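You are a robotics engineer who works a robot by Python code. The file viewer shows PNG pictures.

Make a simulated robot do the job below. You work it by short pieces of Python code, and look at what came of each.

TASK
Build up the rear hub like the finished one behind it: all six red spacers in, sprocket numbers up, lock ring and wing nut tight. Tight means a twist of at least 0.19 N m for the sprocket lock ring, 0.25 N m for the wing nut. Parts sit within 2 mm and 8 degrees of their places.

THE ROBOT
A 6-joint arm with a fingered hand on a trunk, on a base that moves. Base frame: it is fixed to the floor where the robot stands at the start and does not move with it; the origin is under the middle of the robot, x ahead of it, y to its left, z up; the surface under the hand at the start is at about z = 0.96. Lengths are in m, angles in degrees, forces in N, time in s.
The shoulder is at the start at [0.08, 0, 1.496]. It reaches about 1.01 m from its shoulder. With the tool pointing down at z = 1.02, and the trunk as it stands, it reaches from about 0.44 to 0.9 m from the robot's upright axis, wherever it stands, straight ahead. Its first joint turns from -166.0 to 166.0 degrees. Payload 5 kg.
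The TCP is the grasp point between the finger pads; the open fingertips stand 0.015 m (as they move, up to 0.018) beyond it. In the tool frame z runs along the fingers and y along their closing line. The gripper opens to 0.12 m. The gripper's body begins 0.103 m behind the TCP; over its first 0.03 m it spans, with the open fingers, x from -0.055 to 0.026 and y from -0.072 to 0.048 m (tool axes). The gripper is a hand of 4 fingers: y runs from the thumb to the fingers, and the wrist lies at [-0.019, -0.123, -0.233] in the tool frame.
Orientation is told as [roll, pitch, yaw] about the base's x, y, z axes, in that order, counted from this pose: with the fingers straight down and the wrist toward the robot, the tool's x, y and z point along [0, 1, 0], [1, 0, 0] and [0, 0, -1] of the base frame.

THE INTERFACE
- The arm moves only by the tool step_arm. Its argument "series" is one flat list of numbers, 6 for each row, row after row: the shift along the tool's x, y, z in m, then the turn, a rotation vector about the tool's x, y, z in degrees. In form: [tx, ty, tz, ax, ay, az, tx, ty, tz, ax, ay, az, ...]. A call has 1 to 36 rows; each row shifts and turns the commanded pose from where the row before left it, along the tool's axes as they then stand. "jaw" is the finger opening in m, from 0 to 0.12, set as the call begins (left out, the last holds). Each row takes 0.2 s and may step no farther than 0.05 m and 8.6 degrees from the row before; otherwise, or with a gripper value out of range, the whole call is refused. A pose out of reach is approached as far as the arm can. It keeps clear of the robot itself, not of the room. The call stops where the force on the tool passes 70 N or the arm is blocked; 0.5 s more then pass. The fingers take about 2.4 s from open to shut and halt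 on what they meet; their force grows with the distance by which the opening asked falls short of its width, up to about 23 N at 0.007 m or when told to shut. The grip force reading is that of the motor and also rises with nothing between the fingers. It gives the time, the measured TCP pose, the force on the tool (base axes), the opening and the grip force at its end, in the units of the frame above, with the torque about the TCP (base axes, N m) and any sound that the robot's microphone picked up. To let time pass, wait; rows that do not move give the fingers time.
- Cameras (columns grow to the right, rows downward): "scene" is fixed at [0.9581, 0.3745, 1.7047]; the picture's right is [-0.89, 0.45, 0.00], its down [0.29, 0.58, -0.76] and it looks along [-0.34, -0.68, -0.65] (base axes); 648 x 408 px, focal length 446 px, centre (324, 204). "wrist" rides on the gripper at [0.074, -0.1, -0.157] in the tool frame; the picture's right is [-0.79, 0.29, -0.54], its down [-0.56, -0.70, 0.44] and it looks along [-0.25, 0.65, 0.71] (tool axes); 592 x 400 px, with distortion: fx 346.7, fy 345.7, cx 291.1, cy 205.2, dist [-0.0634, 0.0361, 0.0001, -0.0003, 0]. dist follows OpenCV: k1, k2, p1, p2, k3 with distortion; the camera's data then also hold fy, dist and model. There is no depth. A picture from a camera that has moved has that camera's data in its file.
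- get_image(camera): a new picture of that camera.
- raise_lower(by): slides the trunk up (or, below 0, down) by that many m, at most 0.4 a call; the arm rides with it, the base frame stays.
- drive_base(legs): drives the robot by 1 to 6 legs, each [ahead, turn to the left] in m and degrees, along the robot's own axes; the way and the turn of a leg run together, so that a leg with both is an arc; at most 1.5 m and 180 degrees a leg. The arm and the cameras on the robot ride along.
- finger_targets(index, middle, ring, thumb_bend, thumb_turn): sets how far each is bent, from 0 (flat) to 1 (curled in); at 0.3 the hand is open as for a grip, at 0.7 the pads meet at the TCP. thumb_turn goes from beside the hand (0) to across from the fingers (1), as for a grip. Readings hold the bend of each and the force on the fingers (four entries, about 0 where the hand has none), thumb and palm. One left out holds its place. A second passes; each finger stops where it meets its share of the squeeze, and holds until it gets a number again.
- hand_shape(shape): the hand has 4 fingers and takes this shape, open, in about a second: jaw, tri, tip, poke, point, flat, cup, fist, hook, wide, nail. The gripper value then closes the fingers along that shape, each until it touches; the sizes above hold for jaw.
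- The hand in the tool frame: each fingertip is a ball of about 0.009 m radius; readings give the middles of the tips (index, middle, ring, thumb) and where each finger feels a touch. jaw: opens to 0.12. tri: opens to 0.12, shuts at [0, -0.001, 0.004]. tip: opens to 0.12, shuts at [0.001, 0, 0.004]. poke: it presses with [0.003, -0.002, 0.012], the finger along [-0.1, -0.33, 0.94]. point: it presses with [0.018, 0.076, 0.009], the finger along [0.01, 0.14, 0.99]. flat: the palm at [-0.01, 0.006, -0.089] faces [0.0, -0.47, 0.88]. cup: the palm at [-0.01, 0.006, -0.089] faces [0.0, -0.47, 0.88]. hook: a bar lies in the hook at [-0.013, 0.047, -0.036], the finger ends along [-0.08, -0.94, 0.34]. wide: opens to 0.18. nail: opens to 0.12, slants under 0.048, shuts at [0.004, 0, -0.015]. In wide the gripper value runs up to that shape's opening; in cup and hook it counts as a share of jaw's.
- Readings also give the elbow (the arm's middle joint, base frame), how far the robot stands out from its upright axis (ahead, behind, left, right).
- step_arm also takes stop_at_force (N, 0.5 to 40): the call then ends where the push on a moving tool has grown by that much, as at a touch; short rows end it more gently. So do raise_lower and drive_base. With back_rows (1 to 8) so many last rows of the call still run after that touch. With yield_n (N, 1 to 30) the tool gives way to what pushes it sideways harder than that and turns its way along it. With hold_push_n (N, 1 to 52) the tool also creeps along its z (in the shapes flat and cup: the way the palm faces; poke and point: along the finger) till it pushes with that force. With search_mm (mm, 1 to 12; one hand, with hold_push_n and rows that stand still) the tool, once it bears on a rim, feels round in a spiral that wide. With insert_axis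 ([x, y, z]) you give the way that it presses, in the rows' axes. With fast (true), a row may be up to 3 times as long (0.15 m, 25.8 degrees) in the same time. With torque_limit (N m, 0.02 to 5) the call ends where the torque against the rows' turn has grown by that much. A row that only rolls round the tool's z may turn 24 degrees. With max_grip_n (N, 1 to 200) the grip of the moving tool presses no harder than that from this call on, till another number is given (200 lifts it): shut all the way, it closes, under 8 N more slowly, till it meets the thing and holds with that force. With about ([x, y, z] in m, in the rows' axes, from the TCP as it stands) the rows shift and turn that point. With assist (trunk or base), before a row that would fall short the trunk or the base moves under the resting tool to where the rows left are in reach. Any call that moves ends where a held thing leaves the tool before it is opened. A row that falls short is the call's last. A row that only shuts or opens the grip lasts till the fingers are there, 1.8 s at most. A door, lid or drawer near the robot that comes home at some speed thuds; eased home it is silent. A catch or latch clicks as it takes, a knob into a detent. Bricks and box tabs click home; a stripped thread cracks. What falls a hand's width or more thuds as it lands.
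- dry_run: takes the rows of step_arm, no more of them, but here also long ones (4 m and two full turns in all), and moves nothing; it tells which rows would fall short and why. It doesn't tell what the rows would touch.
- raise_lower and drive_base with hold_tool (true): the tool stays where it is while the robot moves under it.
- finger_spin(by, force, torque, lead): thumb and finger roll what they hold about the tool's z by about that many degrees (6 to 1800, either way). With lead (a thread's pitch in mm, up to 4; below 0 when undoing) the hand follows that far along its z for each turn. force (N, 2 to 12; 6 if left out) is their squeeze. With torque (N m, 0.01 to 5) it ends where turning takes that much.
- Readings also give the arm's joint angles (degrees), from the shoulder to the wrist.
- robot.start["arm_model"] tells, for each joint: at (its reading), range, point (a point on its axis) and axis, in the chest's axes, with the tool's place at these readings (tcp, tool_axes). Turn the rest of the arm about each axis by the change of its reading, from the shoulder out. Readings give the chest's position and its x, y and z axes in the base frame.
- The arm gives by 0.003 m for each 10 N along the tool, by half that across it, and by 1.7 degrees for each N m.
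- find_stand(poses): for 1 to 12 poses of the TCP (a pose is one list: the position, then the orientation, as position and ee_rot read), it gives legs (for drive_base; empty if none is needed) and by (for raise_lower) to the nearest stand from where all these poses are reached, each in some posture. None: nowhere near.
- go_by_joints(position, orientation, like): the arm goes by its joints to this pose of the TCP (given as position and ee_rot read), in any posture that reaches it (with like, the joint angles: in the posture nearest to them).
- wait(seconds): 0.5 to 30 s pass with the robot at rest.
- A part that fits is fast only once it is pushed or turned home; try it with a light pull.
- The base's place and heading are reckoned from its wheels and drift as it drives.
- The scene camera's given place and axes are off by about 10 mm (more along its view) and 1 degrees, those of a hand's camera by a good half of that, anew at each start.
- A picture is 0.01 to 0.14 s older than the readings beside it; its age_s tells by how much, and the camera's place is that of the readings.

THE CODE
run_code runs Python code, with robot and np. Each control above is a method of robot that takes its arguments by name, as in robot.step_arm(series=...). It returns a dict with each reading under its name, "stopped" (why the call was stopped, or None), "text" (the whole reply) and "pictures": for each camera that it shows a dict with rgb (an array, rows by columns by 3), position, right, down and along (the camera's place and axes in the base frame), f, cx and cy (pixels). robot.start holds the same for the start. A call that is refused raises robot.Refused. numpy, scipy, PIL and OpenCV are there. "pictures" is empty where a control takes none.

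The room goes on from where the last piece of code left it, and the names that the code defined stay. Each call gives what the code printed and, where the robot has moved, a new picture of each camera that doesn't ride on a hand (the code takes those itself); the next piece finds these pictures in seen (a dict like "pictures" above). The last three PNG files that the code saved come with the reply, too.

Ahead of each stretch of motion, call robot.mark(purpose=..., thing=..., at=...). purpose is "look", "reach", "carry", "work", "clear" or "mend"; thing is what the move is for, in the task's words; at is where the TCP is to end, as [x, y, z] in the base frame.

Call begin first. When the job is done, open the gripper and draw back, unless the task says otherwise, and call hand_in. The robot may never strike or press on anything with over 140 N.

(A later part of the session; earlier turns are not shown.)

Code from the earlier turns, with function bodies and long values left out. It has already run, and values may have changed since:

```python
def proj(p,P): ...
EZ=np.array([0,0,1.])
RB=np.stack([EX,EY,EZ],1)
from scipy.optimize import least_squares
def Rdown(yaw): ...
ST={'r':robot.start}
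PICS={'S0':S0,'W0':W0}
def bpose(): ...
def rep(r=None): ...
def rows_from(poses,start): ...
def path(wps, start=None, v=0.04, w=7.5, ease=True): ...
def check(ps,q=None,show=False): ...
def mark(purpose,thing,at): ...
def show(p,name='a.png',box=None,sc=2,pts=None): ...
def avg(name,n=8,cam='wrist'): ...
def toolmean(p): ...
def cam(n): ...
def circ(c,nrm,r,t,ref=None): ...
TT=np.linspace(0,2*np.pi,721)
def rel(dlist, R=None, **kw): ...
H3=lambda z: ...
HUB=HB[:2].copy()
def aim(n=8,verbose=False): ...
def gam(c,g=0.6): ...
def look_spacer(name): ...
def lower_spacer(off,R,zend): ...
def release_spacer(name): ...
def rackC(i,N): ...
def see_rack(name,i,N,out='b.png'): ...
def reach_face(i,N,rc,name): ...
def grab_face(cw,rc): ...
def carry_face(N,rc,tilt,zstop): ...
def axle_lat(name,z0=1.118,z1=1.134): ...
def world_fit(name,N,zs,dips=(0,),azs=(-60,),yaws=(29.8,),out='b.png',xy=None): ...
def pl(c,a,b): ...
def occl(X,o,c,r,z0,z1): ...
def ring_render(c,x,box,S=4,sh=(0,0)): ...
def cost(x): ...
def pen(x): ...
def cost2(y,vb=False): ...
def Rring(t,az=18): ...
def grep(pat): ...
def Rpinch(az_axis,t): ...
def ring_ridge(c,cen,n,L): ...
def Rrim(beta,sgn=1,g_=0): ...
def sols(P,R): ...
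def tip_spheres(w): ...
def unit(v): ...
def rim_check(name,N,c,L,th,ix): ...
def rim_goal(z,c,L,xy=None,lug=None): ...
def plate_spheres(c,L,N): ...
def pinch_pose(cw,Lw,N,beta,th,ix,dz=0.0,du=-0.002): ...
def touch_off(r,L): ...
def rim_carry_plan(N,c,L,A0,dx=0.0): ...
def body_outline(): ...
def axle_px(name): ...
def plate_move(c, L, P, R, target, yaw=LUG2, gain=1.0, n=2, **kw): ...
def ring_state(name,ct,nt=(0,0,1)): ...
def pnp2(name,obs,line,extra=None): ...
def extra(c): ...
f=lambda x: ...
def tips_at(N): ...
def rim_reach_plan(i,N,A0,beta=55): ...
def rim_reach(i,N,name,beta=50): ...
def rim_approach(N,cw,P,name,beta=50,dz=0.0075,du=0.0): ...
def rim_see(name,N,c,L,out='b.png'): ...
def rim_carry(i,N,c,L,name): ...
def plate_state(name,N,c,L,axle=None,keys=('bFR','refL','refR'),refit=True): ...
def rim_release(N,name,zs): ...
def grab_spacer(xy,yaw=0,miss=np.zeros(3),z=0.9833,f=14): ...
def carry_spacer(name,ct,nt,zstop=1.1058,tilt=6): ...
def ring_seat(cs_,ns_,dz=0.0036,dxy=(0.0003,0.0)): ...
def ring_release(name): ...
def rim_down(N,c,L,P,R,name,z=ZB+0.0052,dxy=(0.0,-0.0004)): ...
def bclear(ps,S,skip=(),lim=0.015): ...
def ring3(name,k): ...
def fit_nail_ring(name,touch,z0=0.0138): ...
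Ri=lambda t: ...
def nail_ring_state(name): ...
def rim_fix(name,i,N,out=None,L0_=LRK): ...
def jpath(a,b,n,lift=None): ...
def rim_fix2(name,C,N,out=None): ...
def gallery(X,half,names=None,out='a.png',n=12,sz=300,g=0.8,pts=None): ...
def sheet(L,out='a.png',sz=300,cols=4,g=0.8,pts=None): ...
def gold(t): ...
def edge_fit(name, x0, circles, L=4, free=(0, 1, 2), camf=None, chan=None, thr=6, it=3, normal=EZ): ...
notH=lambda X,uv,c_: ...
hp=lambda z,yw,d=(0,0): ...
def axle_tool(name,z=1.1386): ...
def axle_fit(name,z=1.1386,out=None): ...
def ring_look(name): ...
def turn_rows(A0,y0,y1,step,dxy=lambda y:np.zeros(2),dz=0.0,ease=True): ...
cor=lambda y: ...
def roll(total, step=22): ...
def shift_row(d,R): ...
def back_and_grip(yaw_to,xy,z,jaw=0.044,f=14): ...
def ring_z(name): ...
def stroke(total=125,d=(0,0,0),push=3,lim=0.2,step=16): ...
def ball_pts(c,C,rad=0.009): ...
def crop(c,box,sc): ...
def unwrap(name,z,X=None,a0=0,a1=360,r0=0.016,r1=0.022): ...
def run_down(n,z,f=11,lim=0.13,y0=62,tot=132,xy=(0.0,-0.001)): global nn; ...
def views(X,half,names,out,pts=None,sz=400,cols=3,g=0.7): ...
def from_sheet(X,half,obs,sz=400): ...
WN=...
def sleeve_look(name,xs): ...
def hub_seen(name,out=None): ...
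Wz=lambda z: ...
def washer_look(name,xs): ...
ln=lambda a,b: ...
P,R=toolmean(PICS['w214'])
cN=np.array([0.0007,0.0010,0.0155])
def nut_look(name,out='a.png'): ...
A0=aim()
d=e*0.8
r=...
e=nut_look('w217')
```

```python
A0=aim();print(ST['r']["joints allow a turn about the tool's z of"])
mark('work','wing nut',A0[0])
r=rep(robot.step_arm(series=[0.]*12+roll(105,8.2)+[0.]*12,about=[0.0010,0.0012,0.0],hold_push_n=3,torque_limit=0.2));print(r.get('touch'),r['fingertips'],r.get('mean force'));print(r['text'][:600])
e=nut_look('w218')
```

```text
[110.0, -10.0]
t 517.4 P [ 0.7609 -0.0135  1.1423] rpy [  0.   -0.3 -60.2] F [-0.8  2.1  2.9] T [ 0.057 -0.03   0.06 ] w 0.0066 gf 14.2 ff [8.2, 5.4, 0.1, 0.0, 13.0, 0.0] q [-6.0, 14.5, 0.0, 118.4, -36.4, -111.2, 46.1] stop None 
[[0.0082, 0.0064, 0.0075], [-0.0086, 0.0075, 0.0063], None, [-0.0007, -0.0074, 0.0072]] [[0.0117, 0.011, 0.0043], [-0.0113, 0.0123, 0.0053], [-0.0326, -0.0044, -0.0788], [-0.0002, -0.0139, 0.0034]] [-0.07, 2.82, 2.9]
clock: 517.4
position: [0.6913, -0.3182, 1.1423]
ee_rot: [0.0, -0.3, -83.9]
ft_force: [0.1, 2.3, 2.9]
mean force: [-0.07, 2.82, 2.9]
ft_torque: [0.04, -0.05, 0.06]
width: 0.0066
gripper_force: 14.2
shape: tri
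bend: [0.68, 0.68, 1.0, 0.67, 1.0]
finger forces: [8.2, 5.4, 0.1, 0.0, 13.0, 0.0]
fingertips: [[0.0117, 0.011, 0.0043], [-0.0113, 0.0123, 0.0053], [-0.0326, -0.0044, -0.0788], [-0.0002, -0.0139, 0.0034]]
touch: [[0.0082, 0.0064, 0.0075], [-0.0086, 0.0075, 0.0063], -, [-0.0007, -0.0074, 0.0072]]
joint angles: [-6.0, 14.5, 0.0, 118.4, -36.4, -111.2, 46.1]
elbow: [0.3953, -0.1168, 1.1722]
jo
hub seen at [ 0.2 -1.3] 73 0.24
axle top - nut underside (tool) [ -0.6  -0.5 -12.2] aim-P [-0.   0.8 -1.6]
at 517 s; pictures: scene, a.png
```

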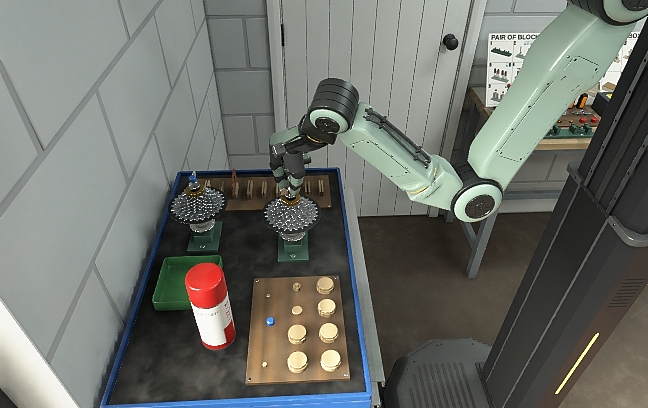

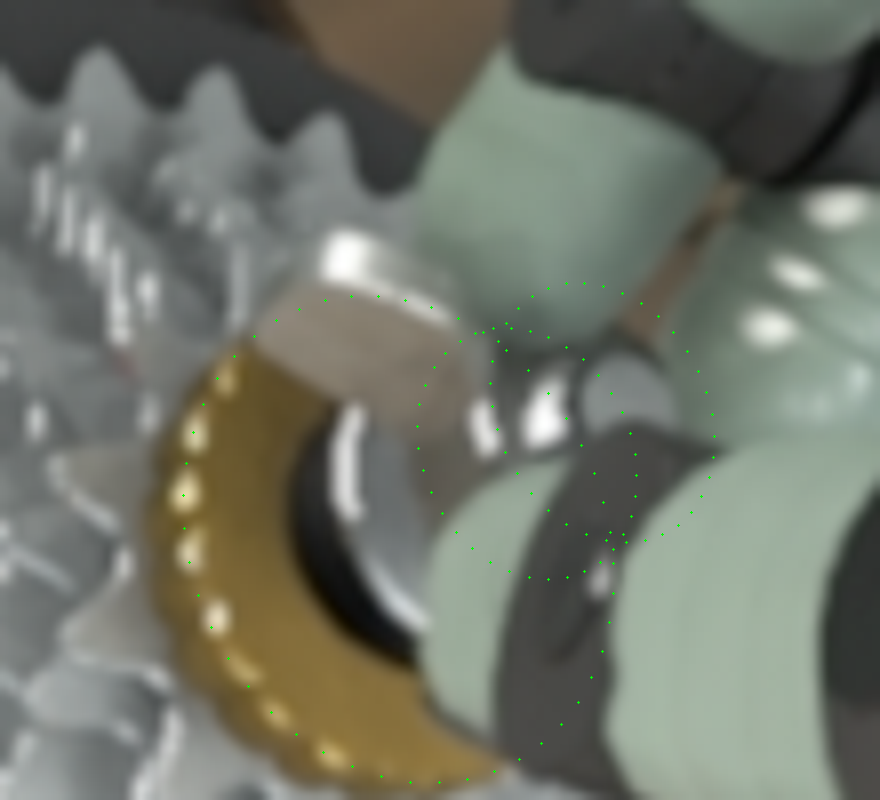

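```python
A0=aim();Rp=Rdown(-35)
mark('clear','wing nut',H3(1.168))
wps=[(A0[0]+[0,0,0.012],A0[1]),(A0[0]+[0,0,0.022],Rdown(-54)),(H3(1.170),Rp)]
ps=[A0,A0]+path(wps,A0,0.012,7);check(ps)
r=rep(robot.step_arm(series=rows_from(ps,A0),jaw=0.026));print(r.get('touch'))
avg('w219',8);c=cam('w219');hs=hub_seen('w219')
u=proj(c,H3(1.13))[0].astype(int);show(gam(c,0.8),'a.png',(u[0]-60,u[1]-55,u[0]+60,u[1]+45),8)
avg('S219',8,'scene');show(cam('S219'),'b.png',(266,165,316,215),16)
```

```text
rows 8 margin [158.  79.  20. 128.   3. 126.] err 0.0 maxstep [2. 1. 2. 4. 2. 6.] end [   0.   13.  127.  -21. -107.   23.]
t 520.4 P [ 0.7597 -0.0145  1.1711] rpy [ -0.2   0.1 -35. ] F [-0.9 -0.   0.4] T [ 0.053 -0.021  0.02 ] w 0.0285 gf 0.1 ff [0.0, 0.0, 0.0, 0.0, 0.1, 0.1] q [0.0, 13.3, 0.0, 126.6, -21.3, -107.2, 22.7] stop None 
None
hub seen at [-0.5 -1.3] 95 0.39
at 520 s; pictures: scene, a.png, b.png
```

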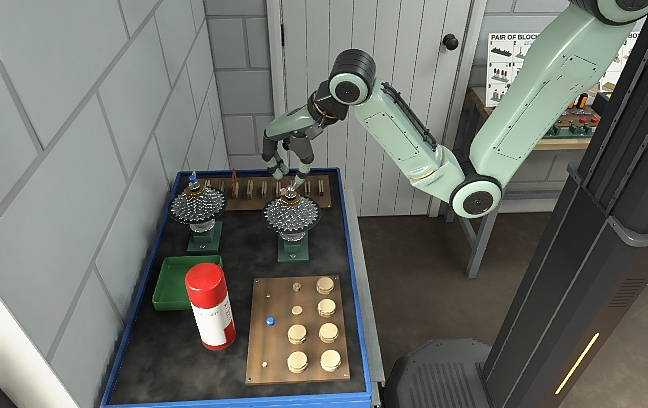

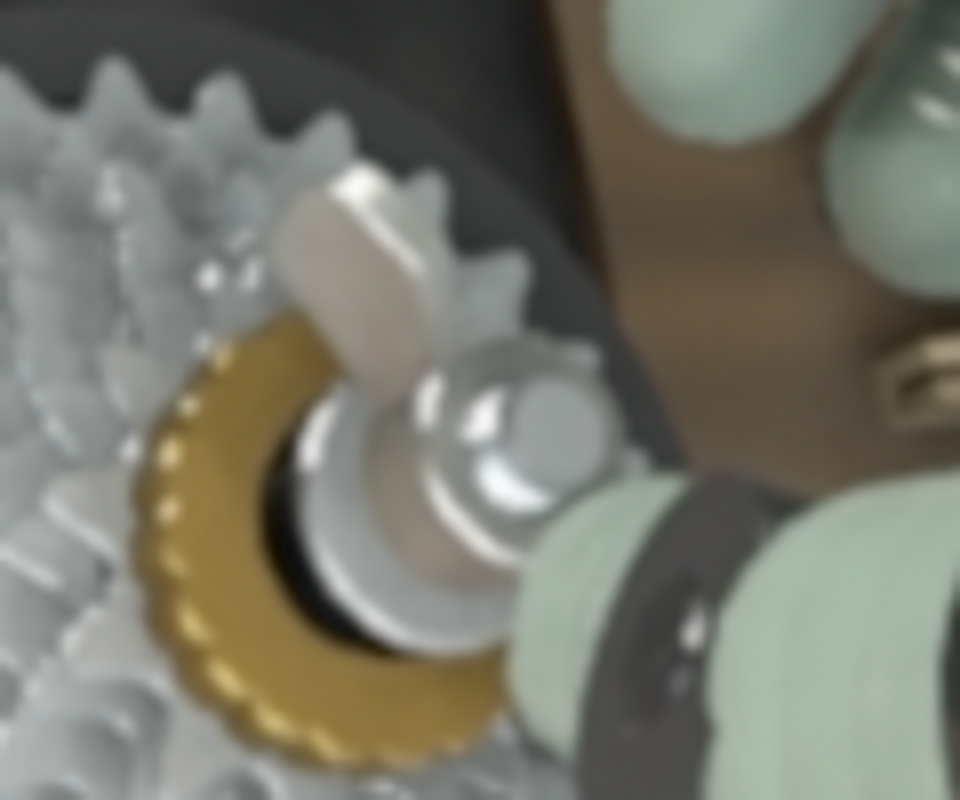

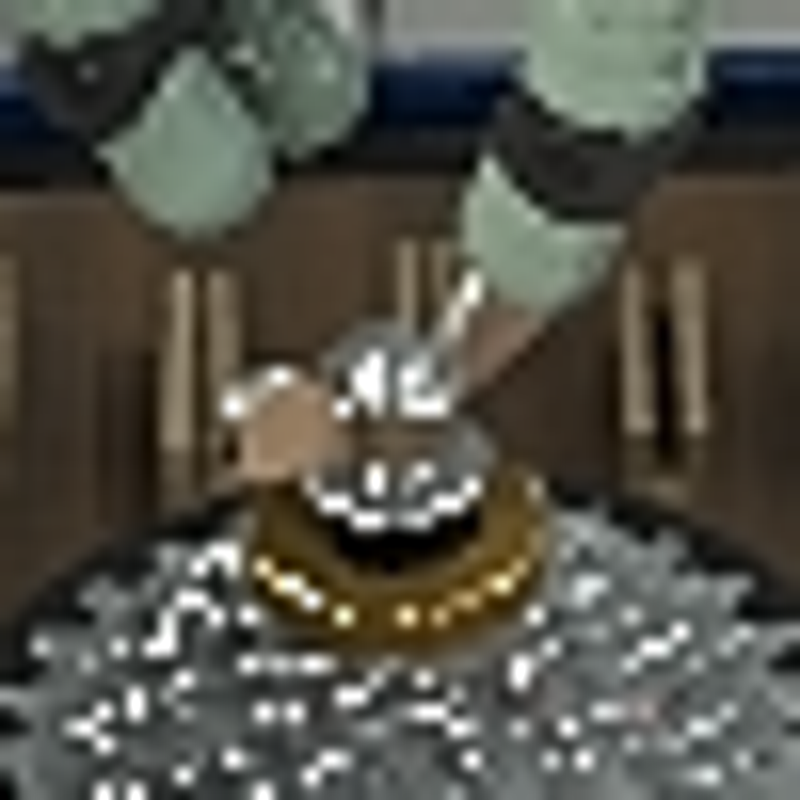

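```python
def onplane(c,uv,p0,n):
    out=[]
    n=np.array(n,float);a=np.cross(n,EZ);a/=np.linalg.norm(a);b=np.cross(n,a)
    for q in uv:
        s=least_squares(lambda y:proj(c,p0+a*y[0]+b*y[1])[0]-q,[0,0],x_scale=0.001).x;out.append(p0+a*s[0]+b*s[1])
    return np.array(out)
c=cam('w212');u=proj(c,WN)[0].astype(int);o=np.array([u[0]-70,u[1]-60])
xb,k,m=edge_fit('w212',WN,[(0,0.0096,None),(0,0.005,None)],free=(0,1));print((xb-WN)*1000)
dv=np.array([np.cos(np.radians(92)),np.sin(np.radians(92)),0]);nv=np.cross(EZ,dv)
px=np.array([(222,272),(245,232),(283,212),(300,240),(372,292),(392,350),(392,400),(340,405),(280,345),(232,298)])/7+o-.5
X=onplane(c,px,xb+nv*0.002,nv);print(np.c_[(X-xb)@dv,X[:,2]-0.9685].round(4)*1000)
WO=np.c_[(X-xb)@dv,X[:,2]-0.9685]
def nutpts(xy,zb,ang,side=(1,-1)):
    dv=np.array([np.cos(np.radians(ang)),np.sin(np.radians(ang)),0]);nv=np.cross(EZ,dv);b=np.r_[xy[:2],zb];O=[]
    W=np.concatenate([np.linspace(a,b_,4,endpoint=False) for a,b_ in zip(WO,np.roll(WO,-1,0))])
    for s in (1,-1):
        for t in side: O.append(b+s*W[:,:1]*dv+W[:,1:]*EZ+t*0.002*nv)
    O+=[circ(b+[0,0,0.0097],EZ,0.0096,TT[::20]),circ(b,EZ,0.0098,TT[::20])]
    return np.concatenate(O)
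show(gam(c,0.8),'a.png',(u[0]-50,u[1]-45,u[0]+50,u[1]+35),9,pts=nutpts(xb,0.9685,92))
c=cam('w219');u=proj(c,H3(1.13))[0].astype(int)
show(gam(c,0.8),'b.png',(u[0]-40,u[1]-45,u[0]+40,u[1]+30),12,pts=np.r_[nutpts(hs,1.124,42),circ(np.r_[hs[:2],1.1386],EZ,0.004,TT[::30]),circ(np.r_[hs[:2],1.118],EZ,0.012,TT[::15])])
show(cam('S219'),'c.png',(266,165,316,215),16,pts=nutpts(HUB,1.124,42,(0,)))
```

```text
[-0.0584 -0.3904  0.    ]
[[27.1  9.8]
 [28.6 16.2]
 [28.1 21.1]
 [25.4 19.3]
 [18.4 18.9]
 [13.1 13.9]
 [ 9.2  7.9]
 [11.3  3. ]
 [19.   5.6]
 [24.8  7.5]]
at 520 s; pictures: a.png, b.png, c.png
```

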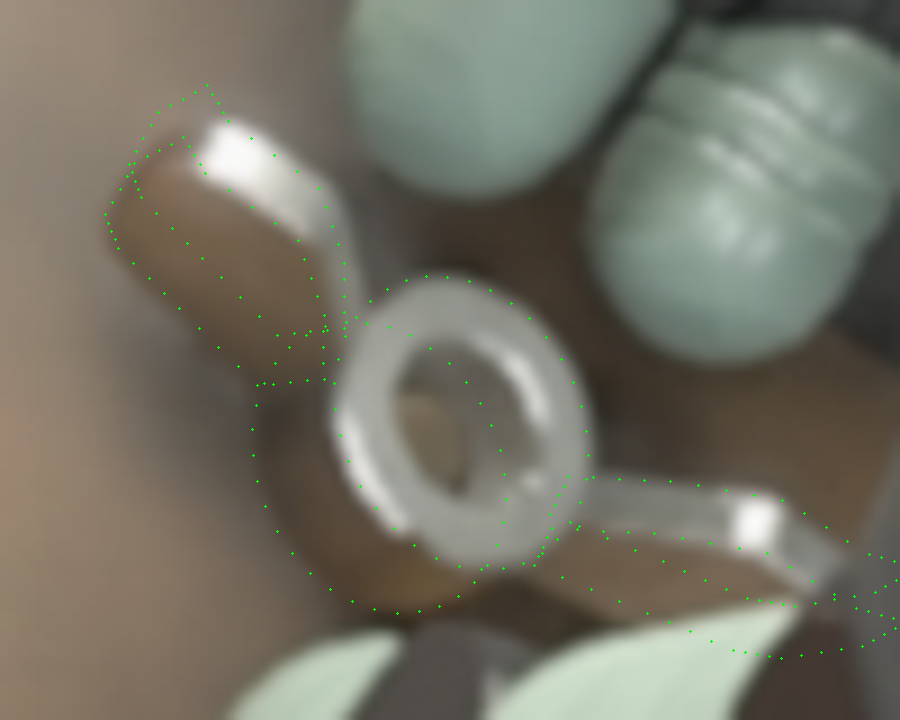

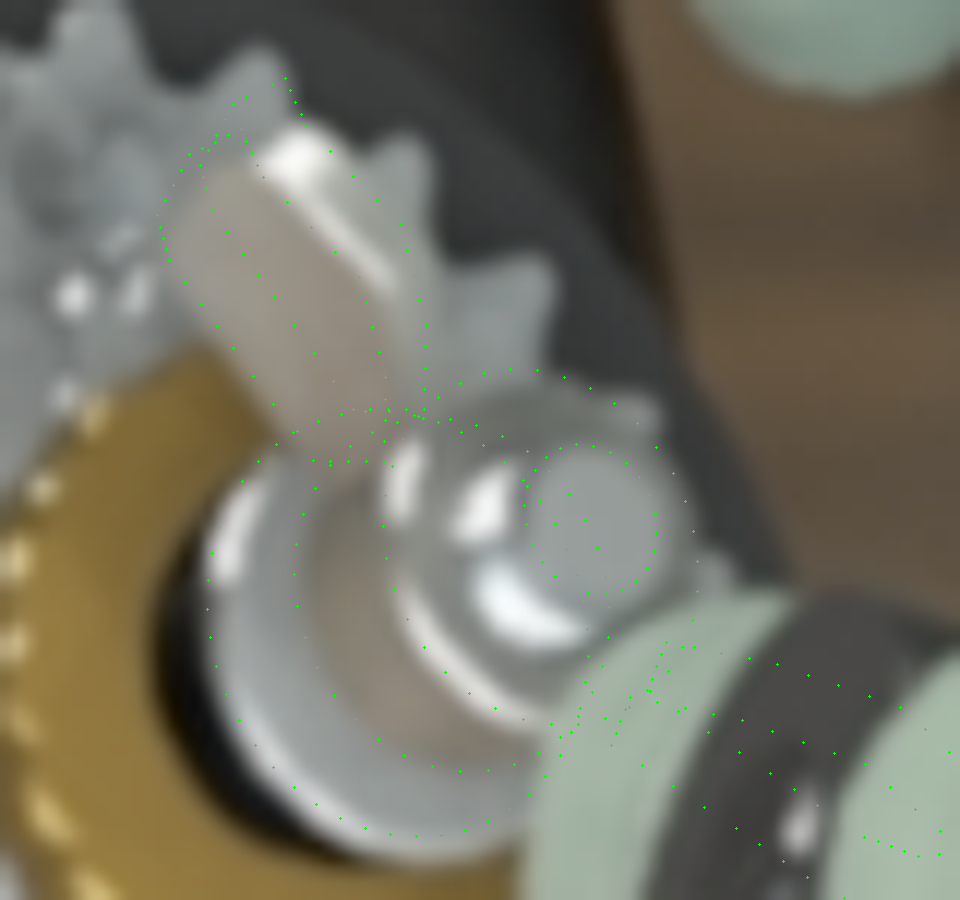

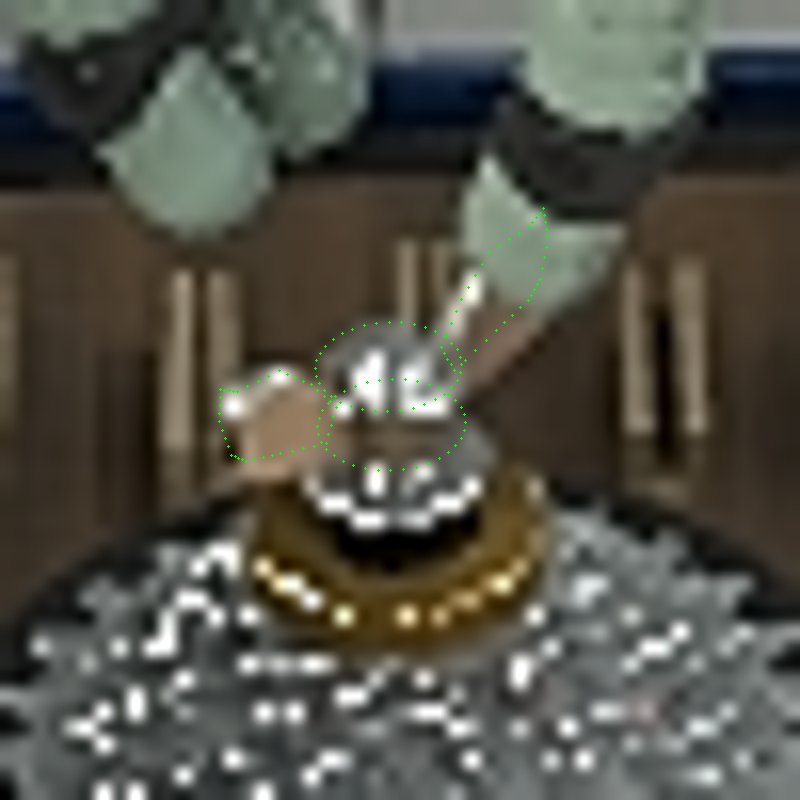

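```python
WO=np.delete(WO,2,0);WO[1]=[0.0278,0.0162];WO[2]=[0.0255,0.019]
mark('reach','wing nut',H3(1.14)+[0.0,0.025,0])
r=rep(robot.hand_shape(shape='poke'));print(r['fingertips'],r['bend'])
avg('w220',6);c=cam('w220');show(gam(c,0.8),'a.png',sc=2)
```

```text
t 522.0 P [ 0.7596 -0.0143  1.1713] rpy [ -0.1   0.1 -35.1] F [-1.1 -0.   0. ] T [ 0.013 -0.005  0.01 ] w 0.0 gf 0.0 ff [0.0, 0.0, 0.1, 0.0, 0.1, 0.1] q [-0.1, 13.3, 0.0, 126.6, -21.4, -107.2, 22.8] stop None 
[[0.0041, 0.0031, 0.0039], [-0.0122, -0.0041, -0.0527], [-0.033, -0.0077, -0.0584], [0.0155, 0.0004, -0.0439]] [0.71, 0.91, 0.91, 1.0, 0.91]
at 522 s; pictures: scene, a.png
```

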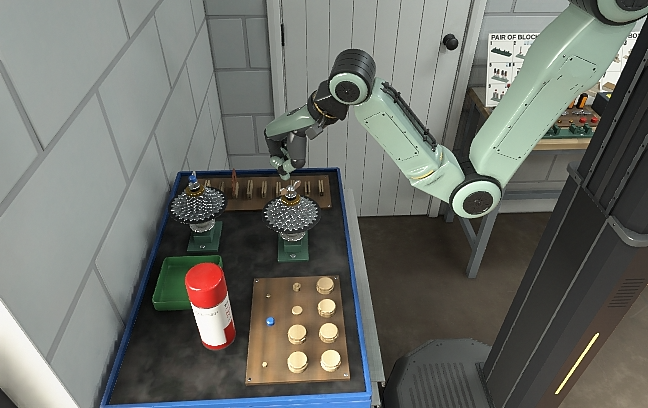

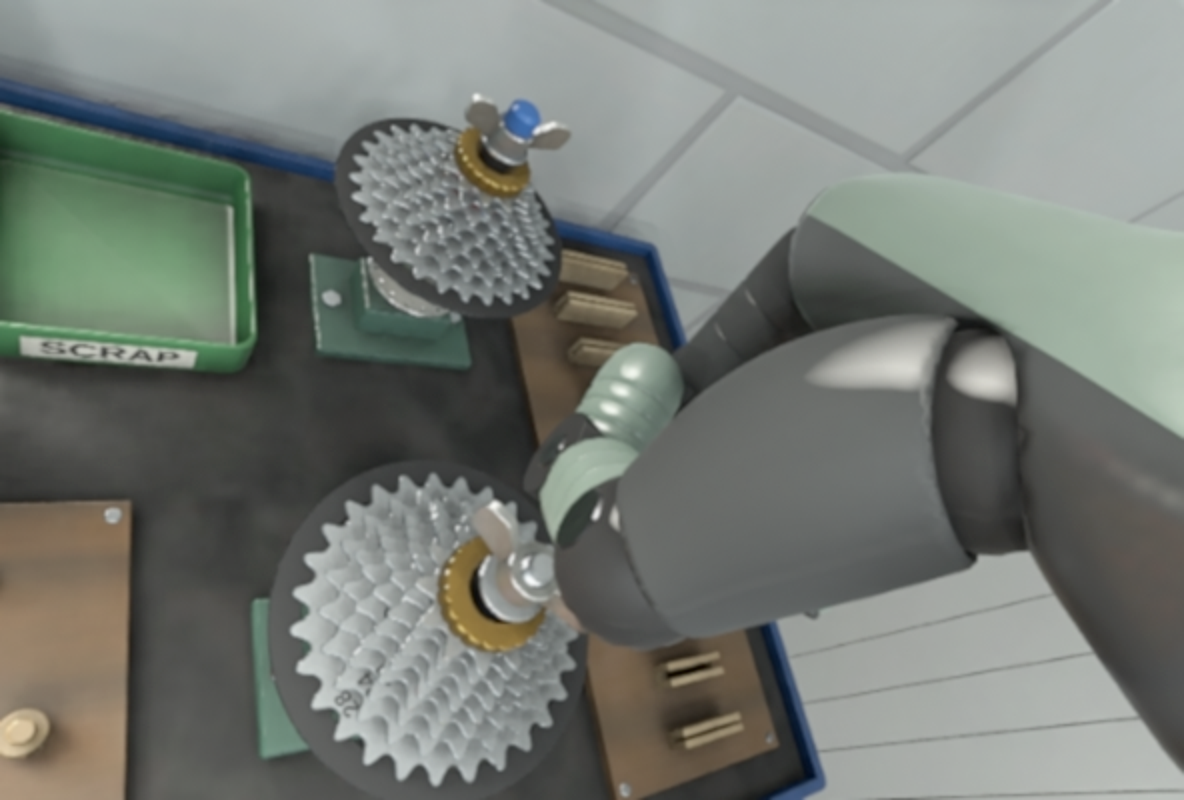

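```python
cF=np.array([0.0041,0.0031,0.0039]);HC=HUB[:2]+np.array([-0.0003,-0.0008])
def fpose(a,z,Rr,R_=None):
    R_=Rp if R_ is None else R_
    return (np.r_[HC+Rr*np.array([np.cos(np.radians(a)),np.sin(np.radians(a))]),z]-R_@cF,R_)
def arc(a0,a1,z0,z1,step=24,Rr=0.0248,R_=None):
    n=int(np.ceil(abs(a1-a0)/step));return [fpose(a0+(a1-a0)*t,z0+(z1-z0)*t,Rr,R_) for t in np.arange(1,n+1)/n]
def finger_state():
    P,R=bpose();r=ST['r'];b=P+R@np.array(r['fingertips'][0]);v=b[:2]-HC;a=np.degrees(np.arctan2(v[1],v[0]))
    F=RB.T@np.array(r.get('mean force',r['ft_force']));T=RB.T@np.array(r['ft_torque'])
    print('ball r %.1f ang %.0f z %.4f'%(np.linalg.norm(v)*1000,a,b[2]),'tip',r['fingertips'][0],'touch',r.get('touch'),'F',F.round(1),'twist about the axle %.3f'%(np.cross(np.r_[P[:2]-HC,0],F)[2]+T[2]),'by the lever %.3f'%np.cross(np.r_[v,0],F)[2]);return a
A0=aim()
ps=[fpose(122,1.164,0.012),fpose(122,1.157,0.022),fpose(118,1.146,0.0245),fpose(108,1.138,0.0248),fpose(92,1.1365,0.0248),fpose(74,1.1362,0.0248)]+arc(74,-305,1.1362,1.135)
print(check(ps))
mark('work','wing nut',fpose(-485,1.1345,0.0245)[0])
r=rep(robot.step_arm(series=rows_from(ps,A0)));finger_state()
if not r['stopped']:
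    ps2=arc(-305,-485,1.135,1.1345,12,0.0243)
    r=rep(robot.step_arm(series=rows_from(ps2,ps[-1]),stop_at_force=7));a=finger_state()
avg('w221',8);c=cam('w221');hs=hub_seen('w221');u=proj(c,H3(1.13))[0].astype(int)
show(gam(c,0.8),'b.png',(u[0]-60,u[1]-55,u[0]+60,u[1]+55),8,pts=np.r_[nutpts(hs,1.122,a-27),circ(np.r_[hs[:2],1.1386],EZ,0.004,TT[::30]),circ(np.r_[hs[:2],1.118],EZ,0.012,TT[::15])])
avg('S221',8,'scene');show(cam('S221'),'c.png',(266,165,316,215),16,pts=nutpts(HUB,1.122,a-27,(0,)))
```

```text
rows 22 margin [160.  73.  18. 141.   7. 145.] err 0.0 maxstep [2. 1. 2. 1. 2. 1.] end [  -3.   11.  123.  -22. -102.   27.]
True
t 526.9 P [0.7727 0.0036 1.1392] rpy [ -0.1   0.1 -35.1] F [-0.2  1.9  2.6] T [-0.014 -0.017  0.06 ] w 0.0 gf 0.0 ff [2.0, 0.1, 0.1, 0.0, 0.1, 0.0] q [-2.7, 11.6, 0.0, 122.2, -22.2, -102.3, 26.9] stop None 
ball r 24.9 ang 52 z 1.1357 tip [0.0031, 0.0023, 0.0035] touch [[0.0001, 0.012, -0.0042], None, None, None] F [-0.2  1.9  2.6] twist about the axle 0.085 by the lever 0.033
t 530.5 P [ 0.7412 -0.0369  1.137 ] rpy [ -0.1   0.  -35.2] F [ 2.4 -0.5 -0.6] T [-0.01  -0.026  0.01 ] w 0.0 gf 0.1 ff [1.6, 0.1, 0.0, 0.0, 0.0, 0.1] q [3.5, 7.9, 0.0, 127.1, -18.9, -101.8, 22.2] stop None 
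ball r 26.2 ang -133 z 1.1336 tip [0.0035, -0.0002, 0.0034] touch [[0.007, -0.0074, 0.004], None, None, None] F [ 2.4 -0.5 -0.6] twist about the axle 0.072 by the lever 0.054
hub seen at [-0.4 -1.3] 106 0.5
at 531 s; pictures: scene, b.png, c.png
```

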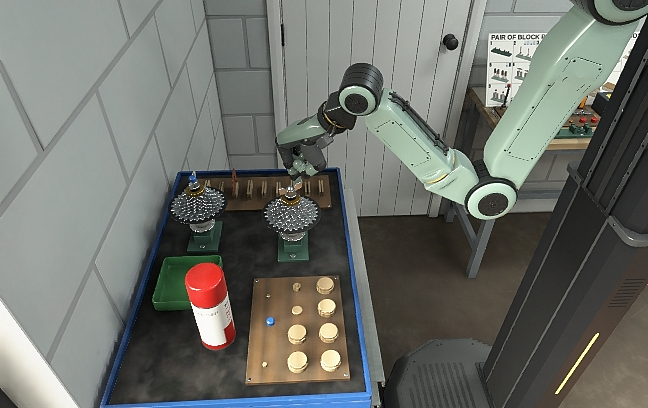

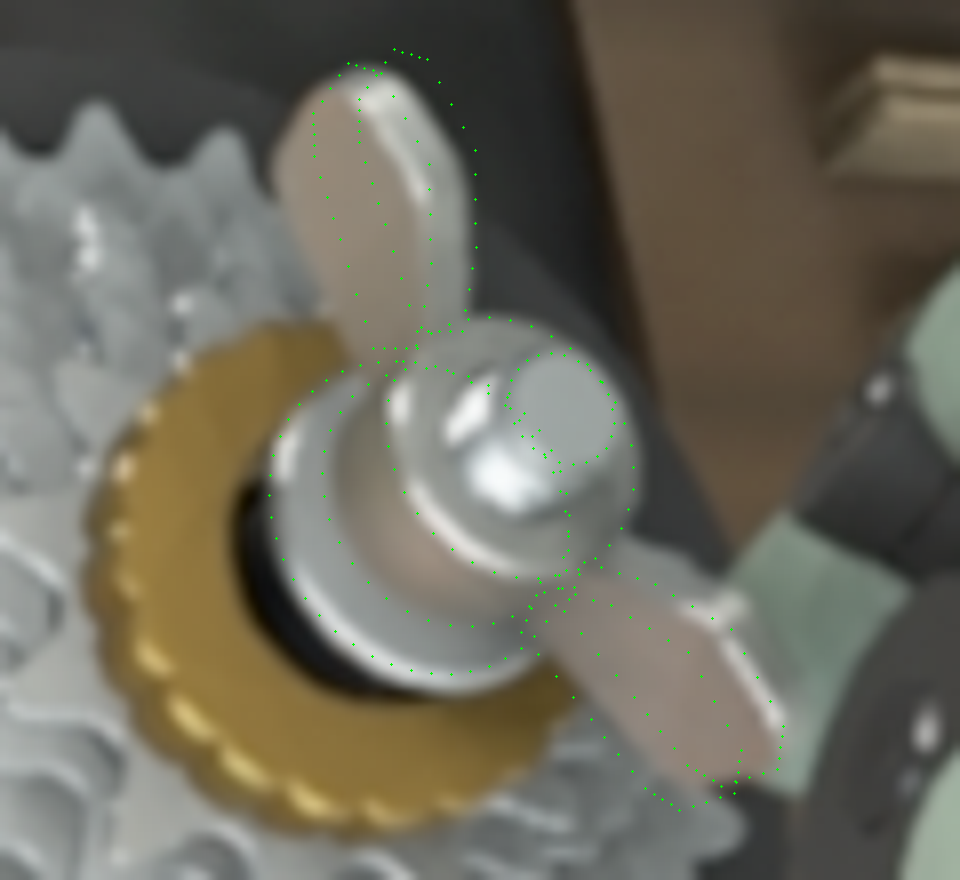

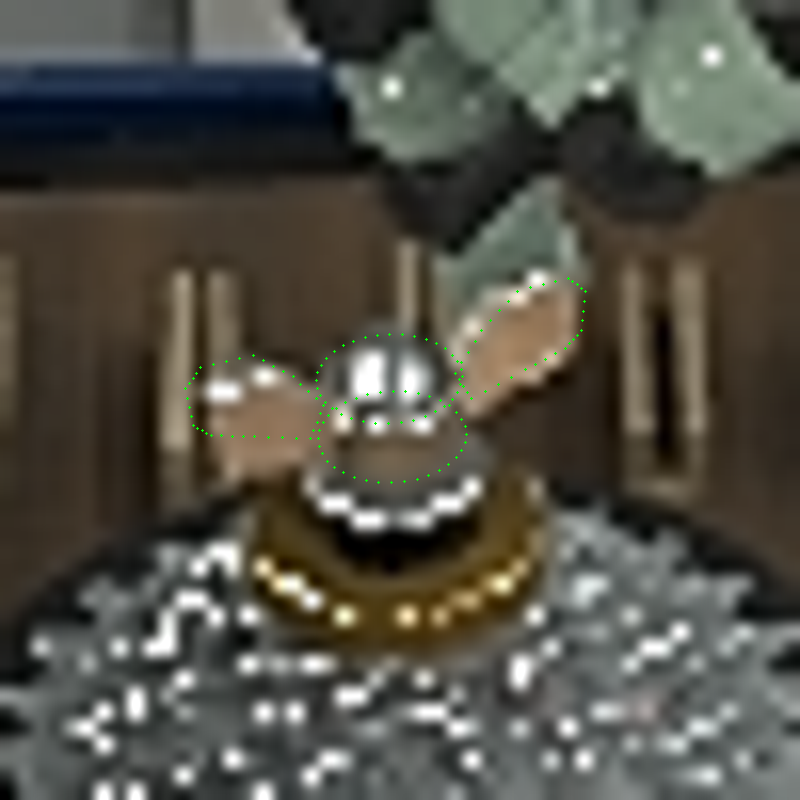

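```python
for n,z0 in (('w219',1.1337),('w221',1.1317)):
    h=hub_seen(n);c=cam(n)
    xa,k,m=edge_fit(n,np.r_[h[:2],1.1386],[(0,0.0039,None)],L=2,free=(0,1),thr=2)
    xz,k2,m2=edge_fit(n,np.r_[h[:2],z0],[(0,0.0096,None)],L=2,free=(2,),thr=3)
    print(n,(xa-h)[:2]*1000,k,round(m,2),'boss top',xz[2].round(4),k2,round(m2,2))
A0=aim();v=(A0[0]+Rp@cF)[:2]-HC;a0=np.degrees(np.arctan2(v[1],v[0]));print(a0,np.linalg.norm(v))
cF=np.array([0.0036,0.0015,0.0036])
ps=arc(a0,a0-360,1.134,1.1328,24,0.0245)
mark('work','wing nut',ps[-1][0])
r=rep(robot.step_arm(series=rows_from(ps,A0)));finger_state()
if not r['stopped']:
    ps2=arc(a0-360,a0-720,1.1328,1.1315,12,0.0240)
    r=rep(robot.step_arm(series=rows_from(ps2,ps[-1]),stop_at_force=7));a=finger_state()
avg('w222',8);c=cam('w222');hs=hub_seen('w222');u=proj(c,H3(1.13))[0].astype(int)
show(gam(c,0.8),'b.png',(u[0]-60,u[1]-55,u[0]+60,u[1]+55),8,pts=np.r_[nutpts(hs,1.119,a-22),circ(np.r_[hs[:2],1.1386],EZ,0.004,TT[::30]),circ(np.r_[hs[:2],1.118],EZ,0.012,TT[::15])])
avg('S222',8,'scene');show(cam('S222'),'c.png',(266,165,316,215),16,pts=nutpts(HUB,1.119,a-22,(0,)))
```

```text
hub seen at [-0.5 -1.3] 95 0.39
w219 [-0.3938 -0.4299] 90 0.4 boss top 1.1337 79 0.41
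hub seen at [-0.4 -1.3] 106 0.5
w221 [ 0.0877 -0.5764] 88 0.24 boss top 1.1321 90 0.2
-124.3402559920855 0.023861465641642227
t 534.1 P [ 0.7429 -0.0402  1.1345] rpy [ -0.1   0.1 -35.2] F [ 1.3 -1.2 -0.2] T [-0.014 -0.017 -0.01 ] w 0.0 gf 0.0 ff [1.6, 0.0, 0.0, 0.0, 0.0, 0.0] q [3.8, 7.8, 0.0, 126.7, -18.7, -101.2, 22.2] stop None 
ball r 28.6 ang -114 z 1.1296 tip [0.0032, 0.0059, 0.0049] touch [[0.0036, -0.0009, 0.0048], None, None, None] F [ 1.3 -1.2 -0.2] twist about the axle 0.044 by the lever 0.047
t 540.6 P [ 0.7434 -0.0368  1.1364] rpy [ -0.1   0.  -35.2] F [ 2.1 -1.3  0.5] T [-0.016  0.037 -0.02 ] w 0.0 gf 0.1 ff [1.7, 0.0, 0.1, 0.1, 0.1, 0.0] q [3.5, 7.8, 0.0, 126.7, -18.9, -101.3, 22.4] stop None 
ball r 25.7 ang -124 z 1.1319 tip [0.0024, 0.0023, 0.0045] touch [[0.0056, -0.0041, 0.0054], None, None, None] F [ 2.1 -1.3  0.5] twist about the axle 0.048 by the lever 0.063
hub seen at [-0.2 -0.9] 109 0.43
at 541 s; pictures: scene, b.png, c.png
```

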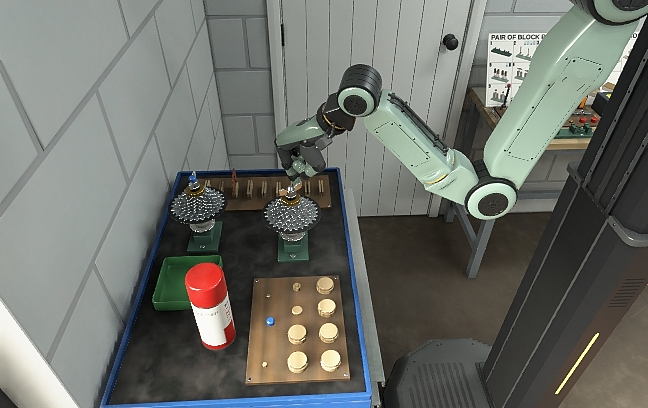

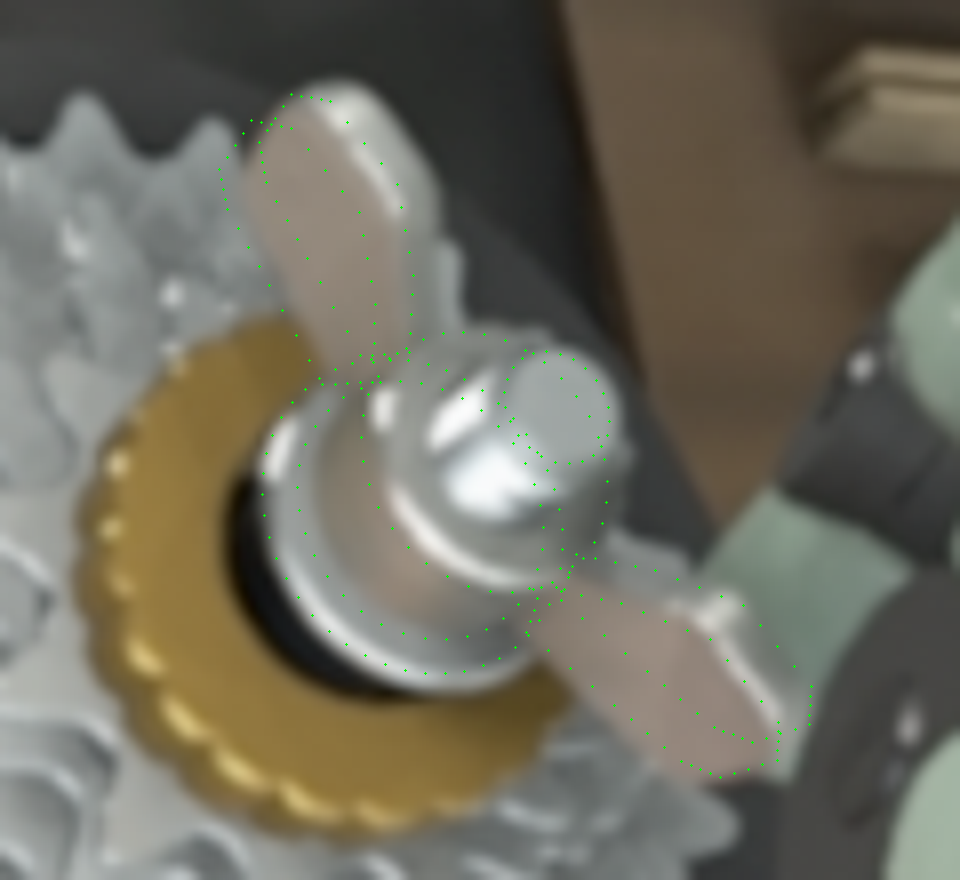

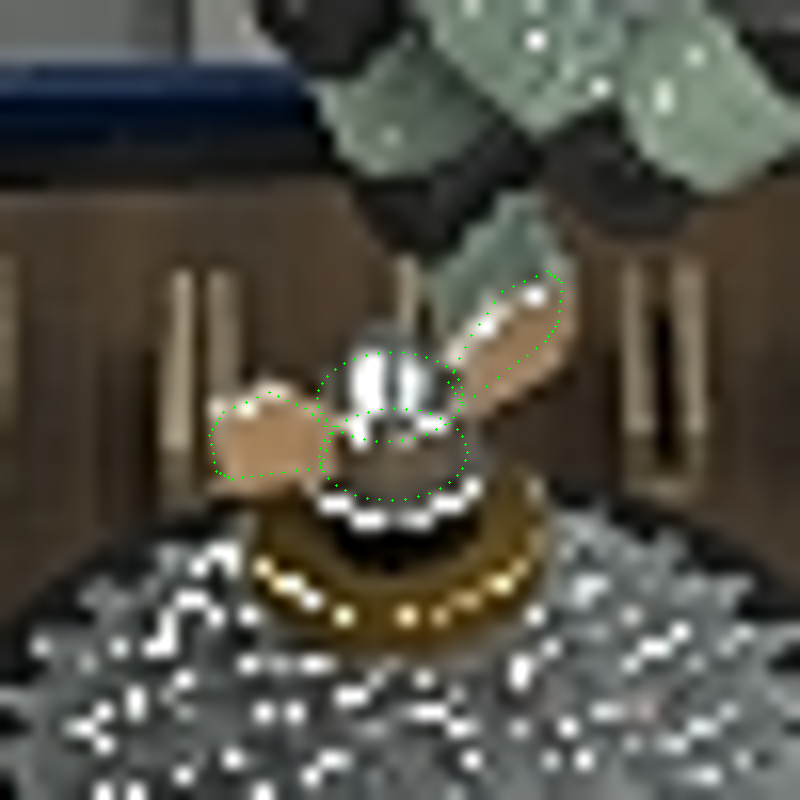

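```python
def boss_z(n,z0):
    h=hub_seen(n);xz,k2,m2=edge_fit(n,np.r_[h[:2],z0+0.0097],[(0,0.0096,None)],L=2,free=(2,),thr=3);print('nut base',(xz[2]-0.0097).round(4),k2,round(m2,2));return h,xz[2]-0.0097
boss_z('w222',1.120)
A0=aim();v=(A0[0]+Rp@cF)[:2]-HC;a0=np.degrees(np.arctan2(v[1],v[0]));print(a0,np.linalg.norm(v))
ps=arc(a0,a0-720,1.1315,1.130,20,0.0238)
mark('work','wing nut',ps[-1][0])
r=rep(robot.step_arm(series=rows_from(ps,A0),stop_at_force=5.5));a=finger_state()
def nut_pics(n,ang,z0):
    avg('w'+n,8);c=cam('w'+n);hs,zb=boss_z('w'+n,z0);u=proj(c,H3(1.13))[0].astype(int)
    show(gam(c,0.8),'b.png',(u[0]-60,u[1]-55,u[0]+60,u[1]+55),8,pts=np.r_[nutpts(hs,z0,ang),circ(np.r_[hs[:2],1.1386],EZ,0.004,TT[::30]),circ(np.r_[hs[:2],1.118],EZ,0.012,TT[::15])])
    avg('S'+n,8,'scene');show(cam('S'+n),'c.png',(266,165,316,215),16,pts=nutpts(HUB,z0,ang,(0,)))
nut_pics('223',a-25,1.1183)
```

```text
hub seen at [-0.2 -0.9] 109 0.43
nut base 1.1211 88 0.63
-124.84823380883725 0.023726840582802305
t 548.5 P [ 0.7329 -0.0219  1.1352] rpy [ -0.1   0.1 -35.2] F [ 1.5 -3.1  0.2] T [-0.012  0.027 -0.03 ] w 0.0 gf 0.0 ff [3.0, 0.0, 0.1, 0.1, 0.0, 0.1] q [1.0, 6.4, 0.0, 128.5, -20.4, -102.3, 24.0] stop stopped in row 22: the force on the tool changed by as much as was asked; the commanded pose now lies on the row's line, as far along as the tool got 
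ball r 27.1 ang -173 z 1.1317 tip [0.0037, -0.0012, 0.0035] touch [[0.0101, -0.0039, 0.003], None, None, None] F [ 1.5 -3.1  0.2] twist about the axle 0.067 by the lever 0.088
hub seen at [ 0.7 -2.1] 114 0.37
nut base 1.1193 82 0.53
at 549 s; pictures: scene, b.png, c.png
```

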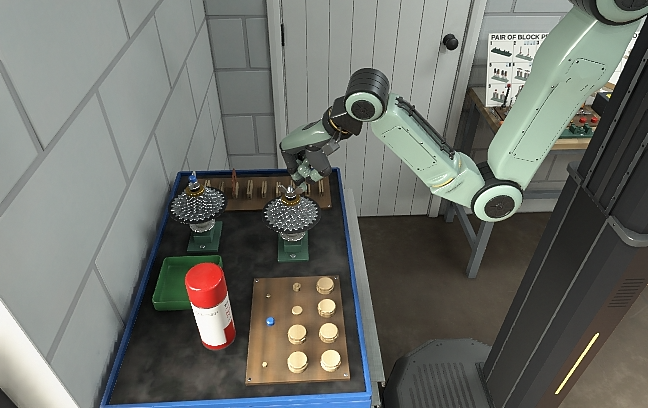

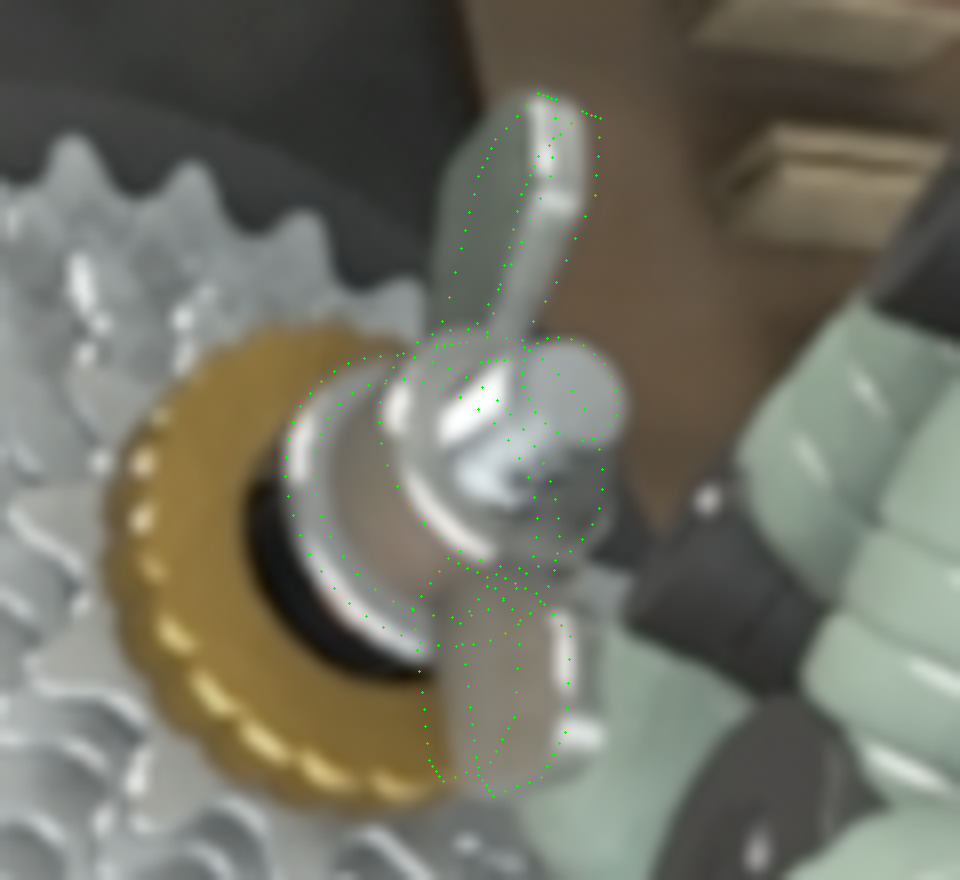

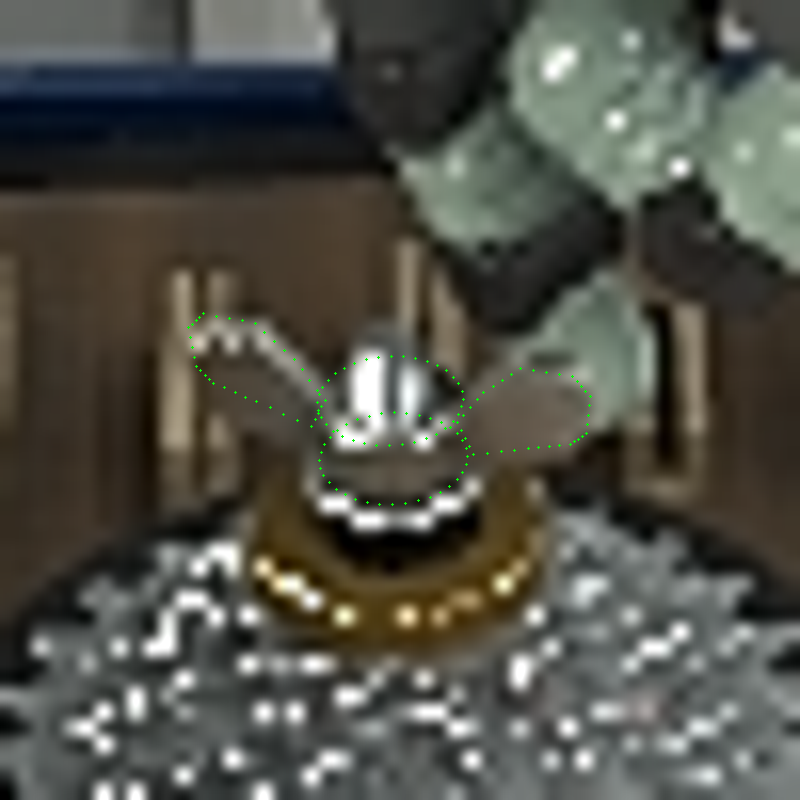

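```python
A0=aim();v=(A0[0]+Rp@cF)[:2]-HC;a0=np.degrees(np.arctan2(v[1],v[0]));r0_=np.linalg.norm(v);print(a0,r0_,(A0[0]+Rp@cF)[2])
ps=[fpose(a0-k*5,1.131,r0_+(0.0222-r0_)*min(1,k/3)) for k in range(1,7)];ps+=[ps[-1]]*3
mark('work','wing nut',ps[-1][0])
r=rep(robot.step_arm(series=rows_from(ps,A0),stop_at_force=9));a=finger_state()
nut_pics('224',a-25,1.1186)
```

```text
-170.06041346294688 0.025335120888638055 1.1312870402314295
t 550.8 P [ 0.7353 -0.0109  1.1361] rpy [ -0.1   0.2 -35.2] F [-2.  -0.5  1.7] T [-0.001 -0.022  0.04 ] w 0.0 gf 0.1 ff [2.0, 0.0, 0.0, 0.1, 0.1, 0.1] q [-0.6, 6.9, 0.0, 127.9, -21.2, -102.7, 25.1] stop None 
ball r 35.0 ang 154 z 1.1379 tip [0.0059, -0.0113, -0.0018] touch [[0.0123, -0.0033, -0.0023], None, None, None] F [-1.3 -8.  -0.9] twist about the axle 0.252 by the lever 0.274
hub seen at [ 0.6 -1.4] 104 0.4
nut base 1.1192 78 0.4
at 551 s; pictures: scene, b.png, c.png
```

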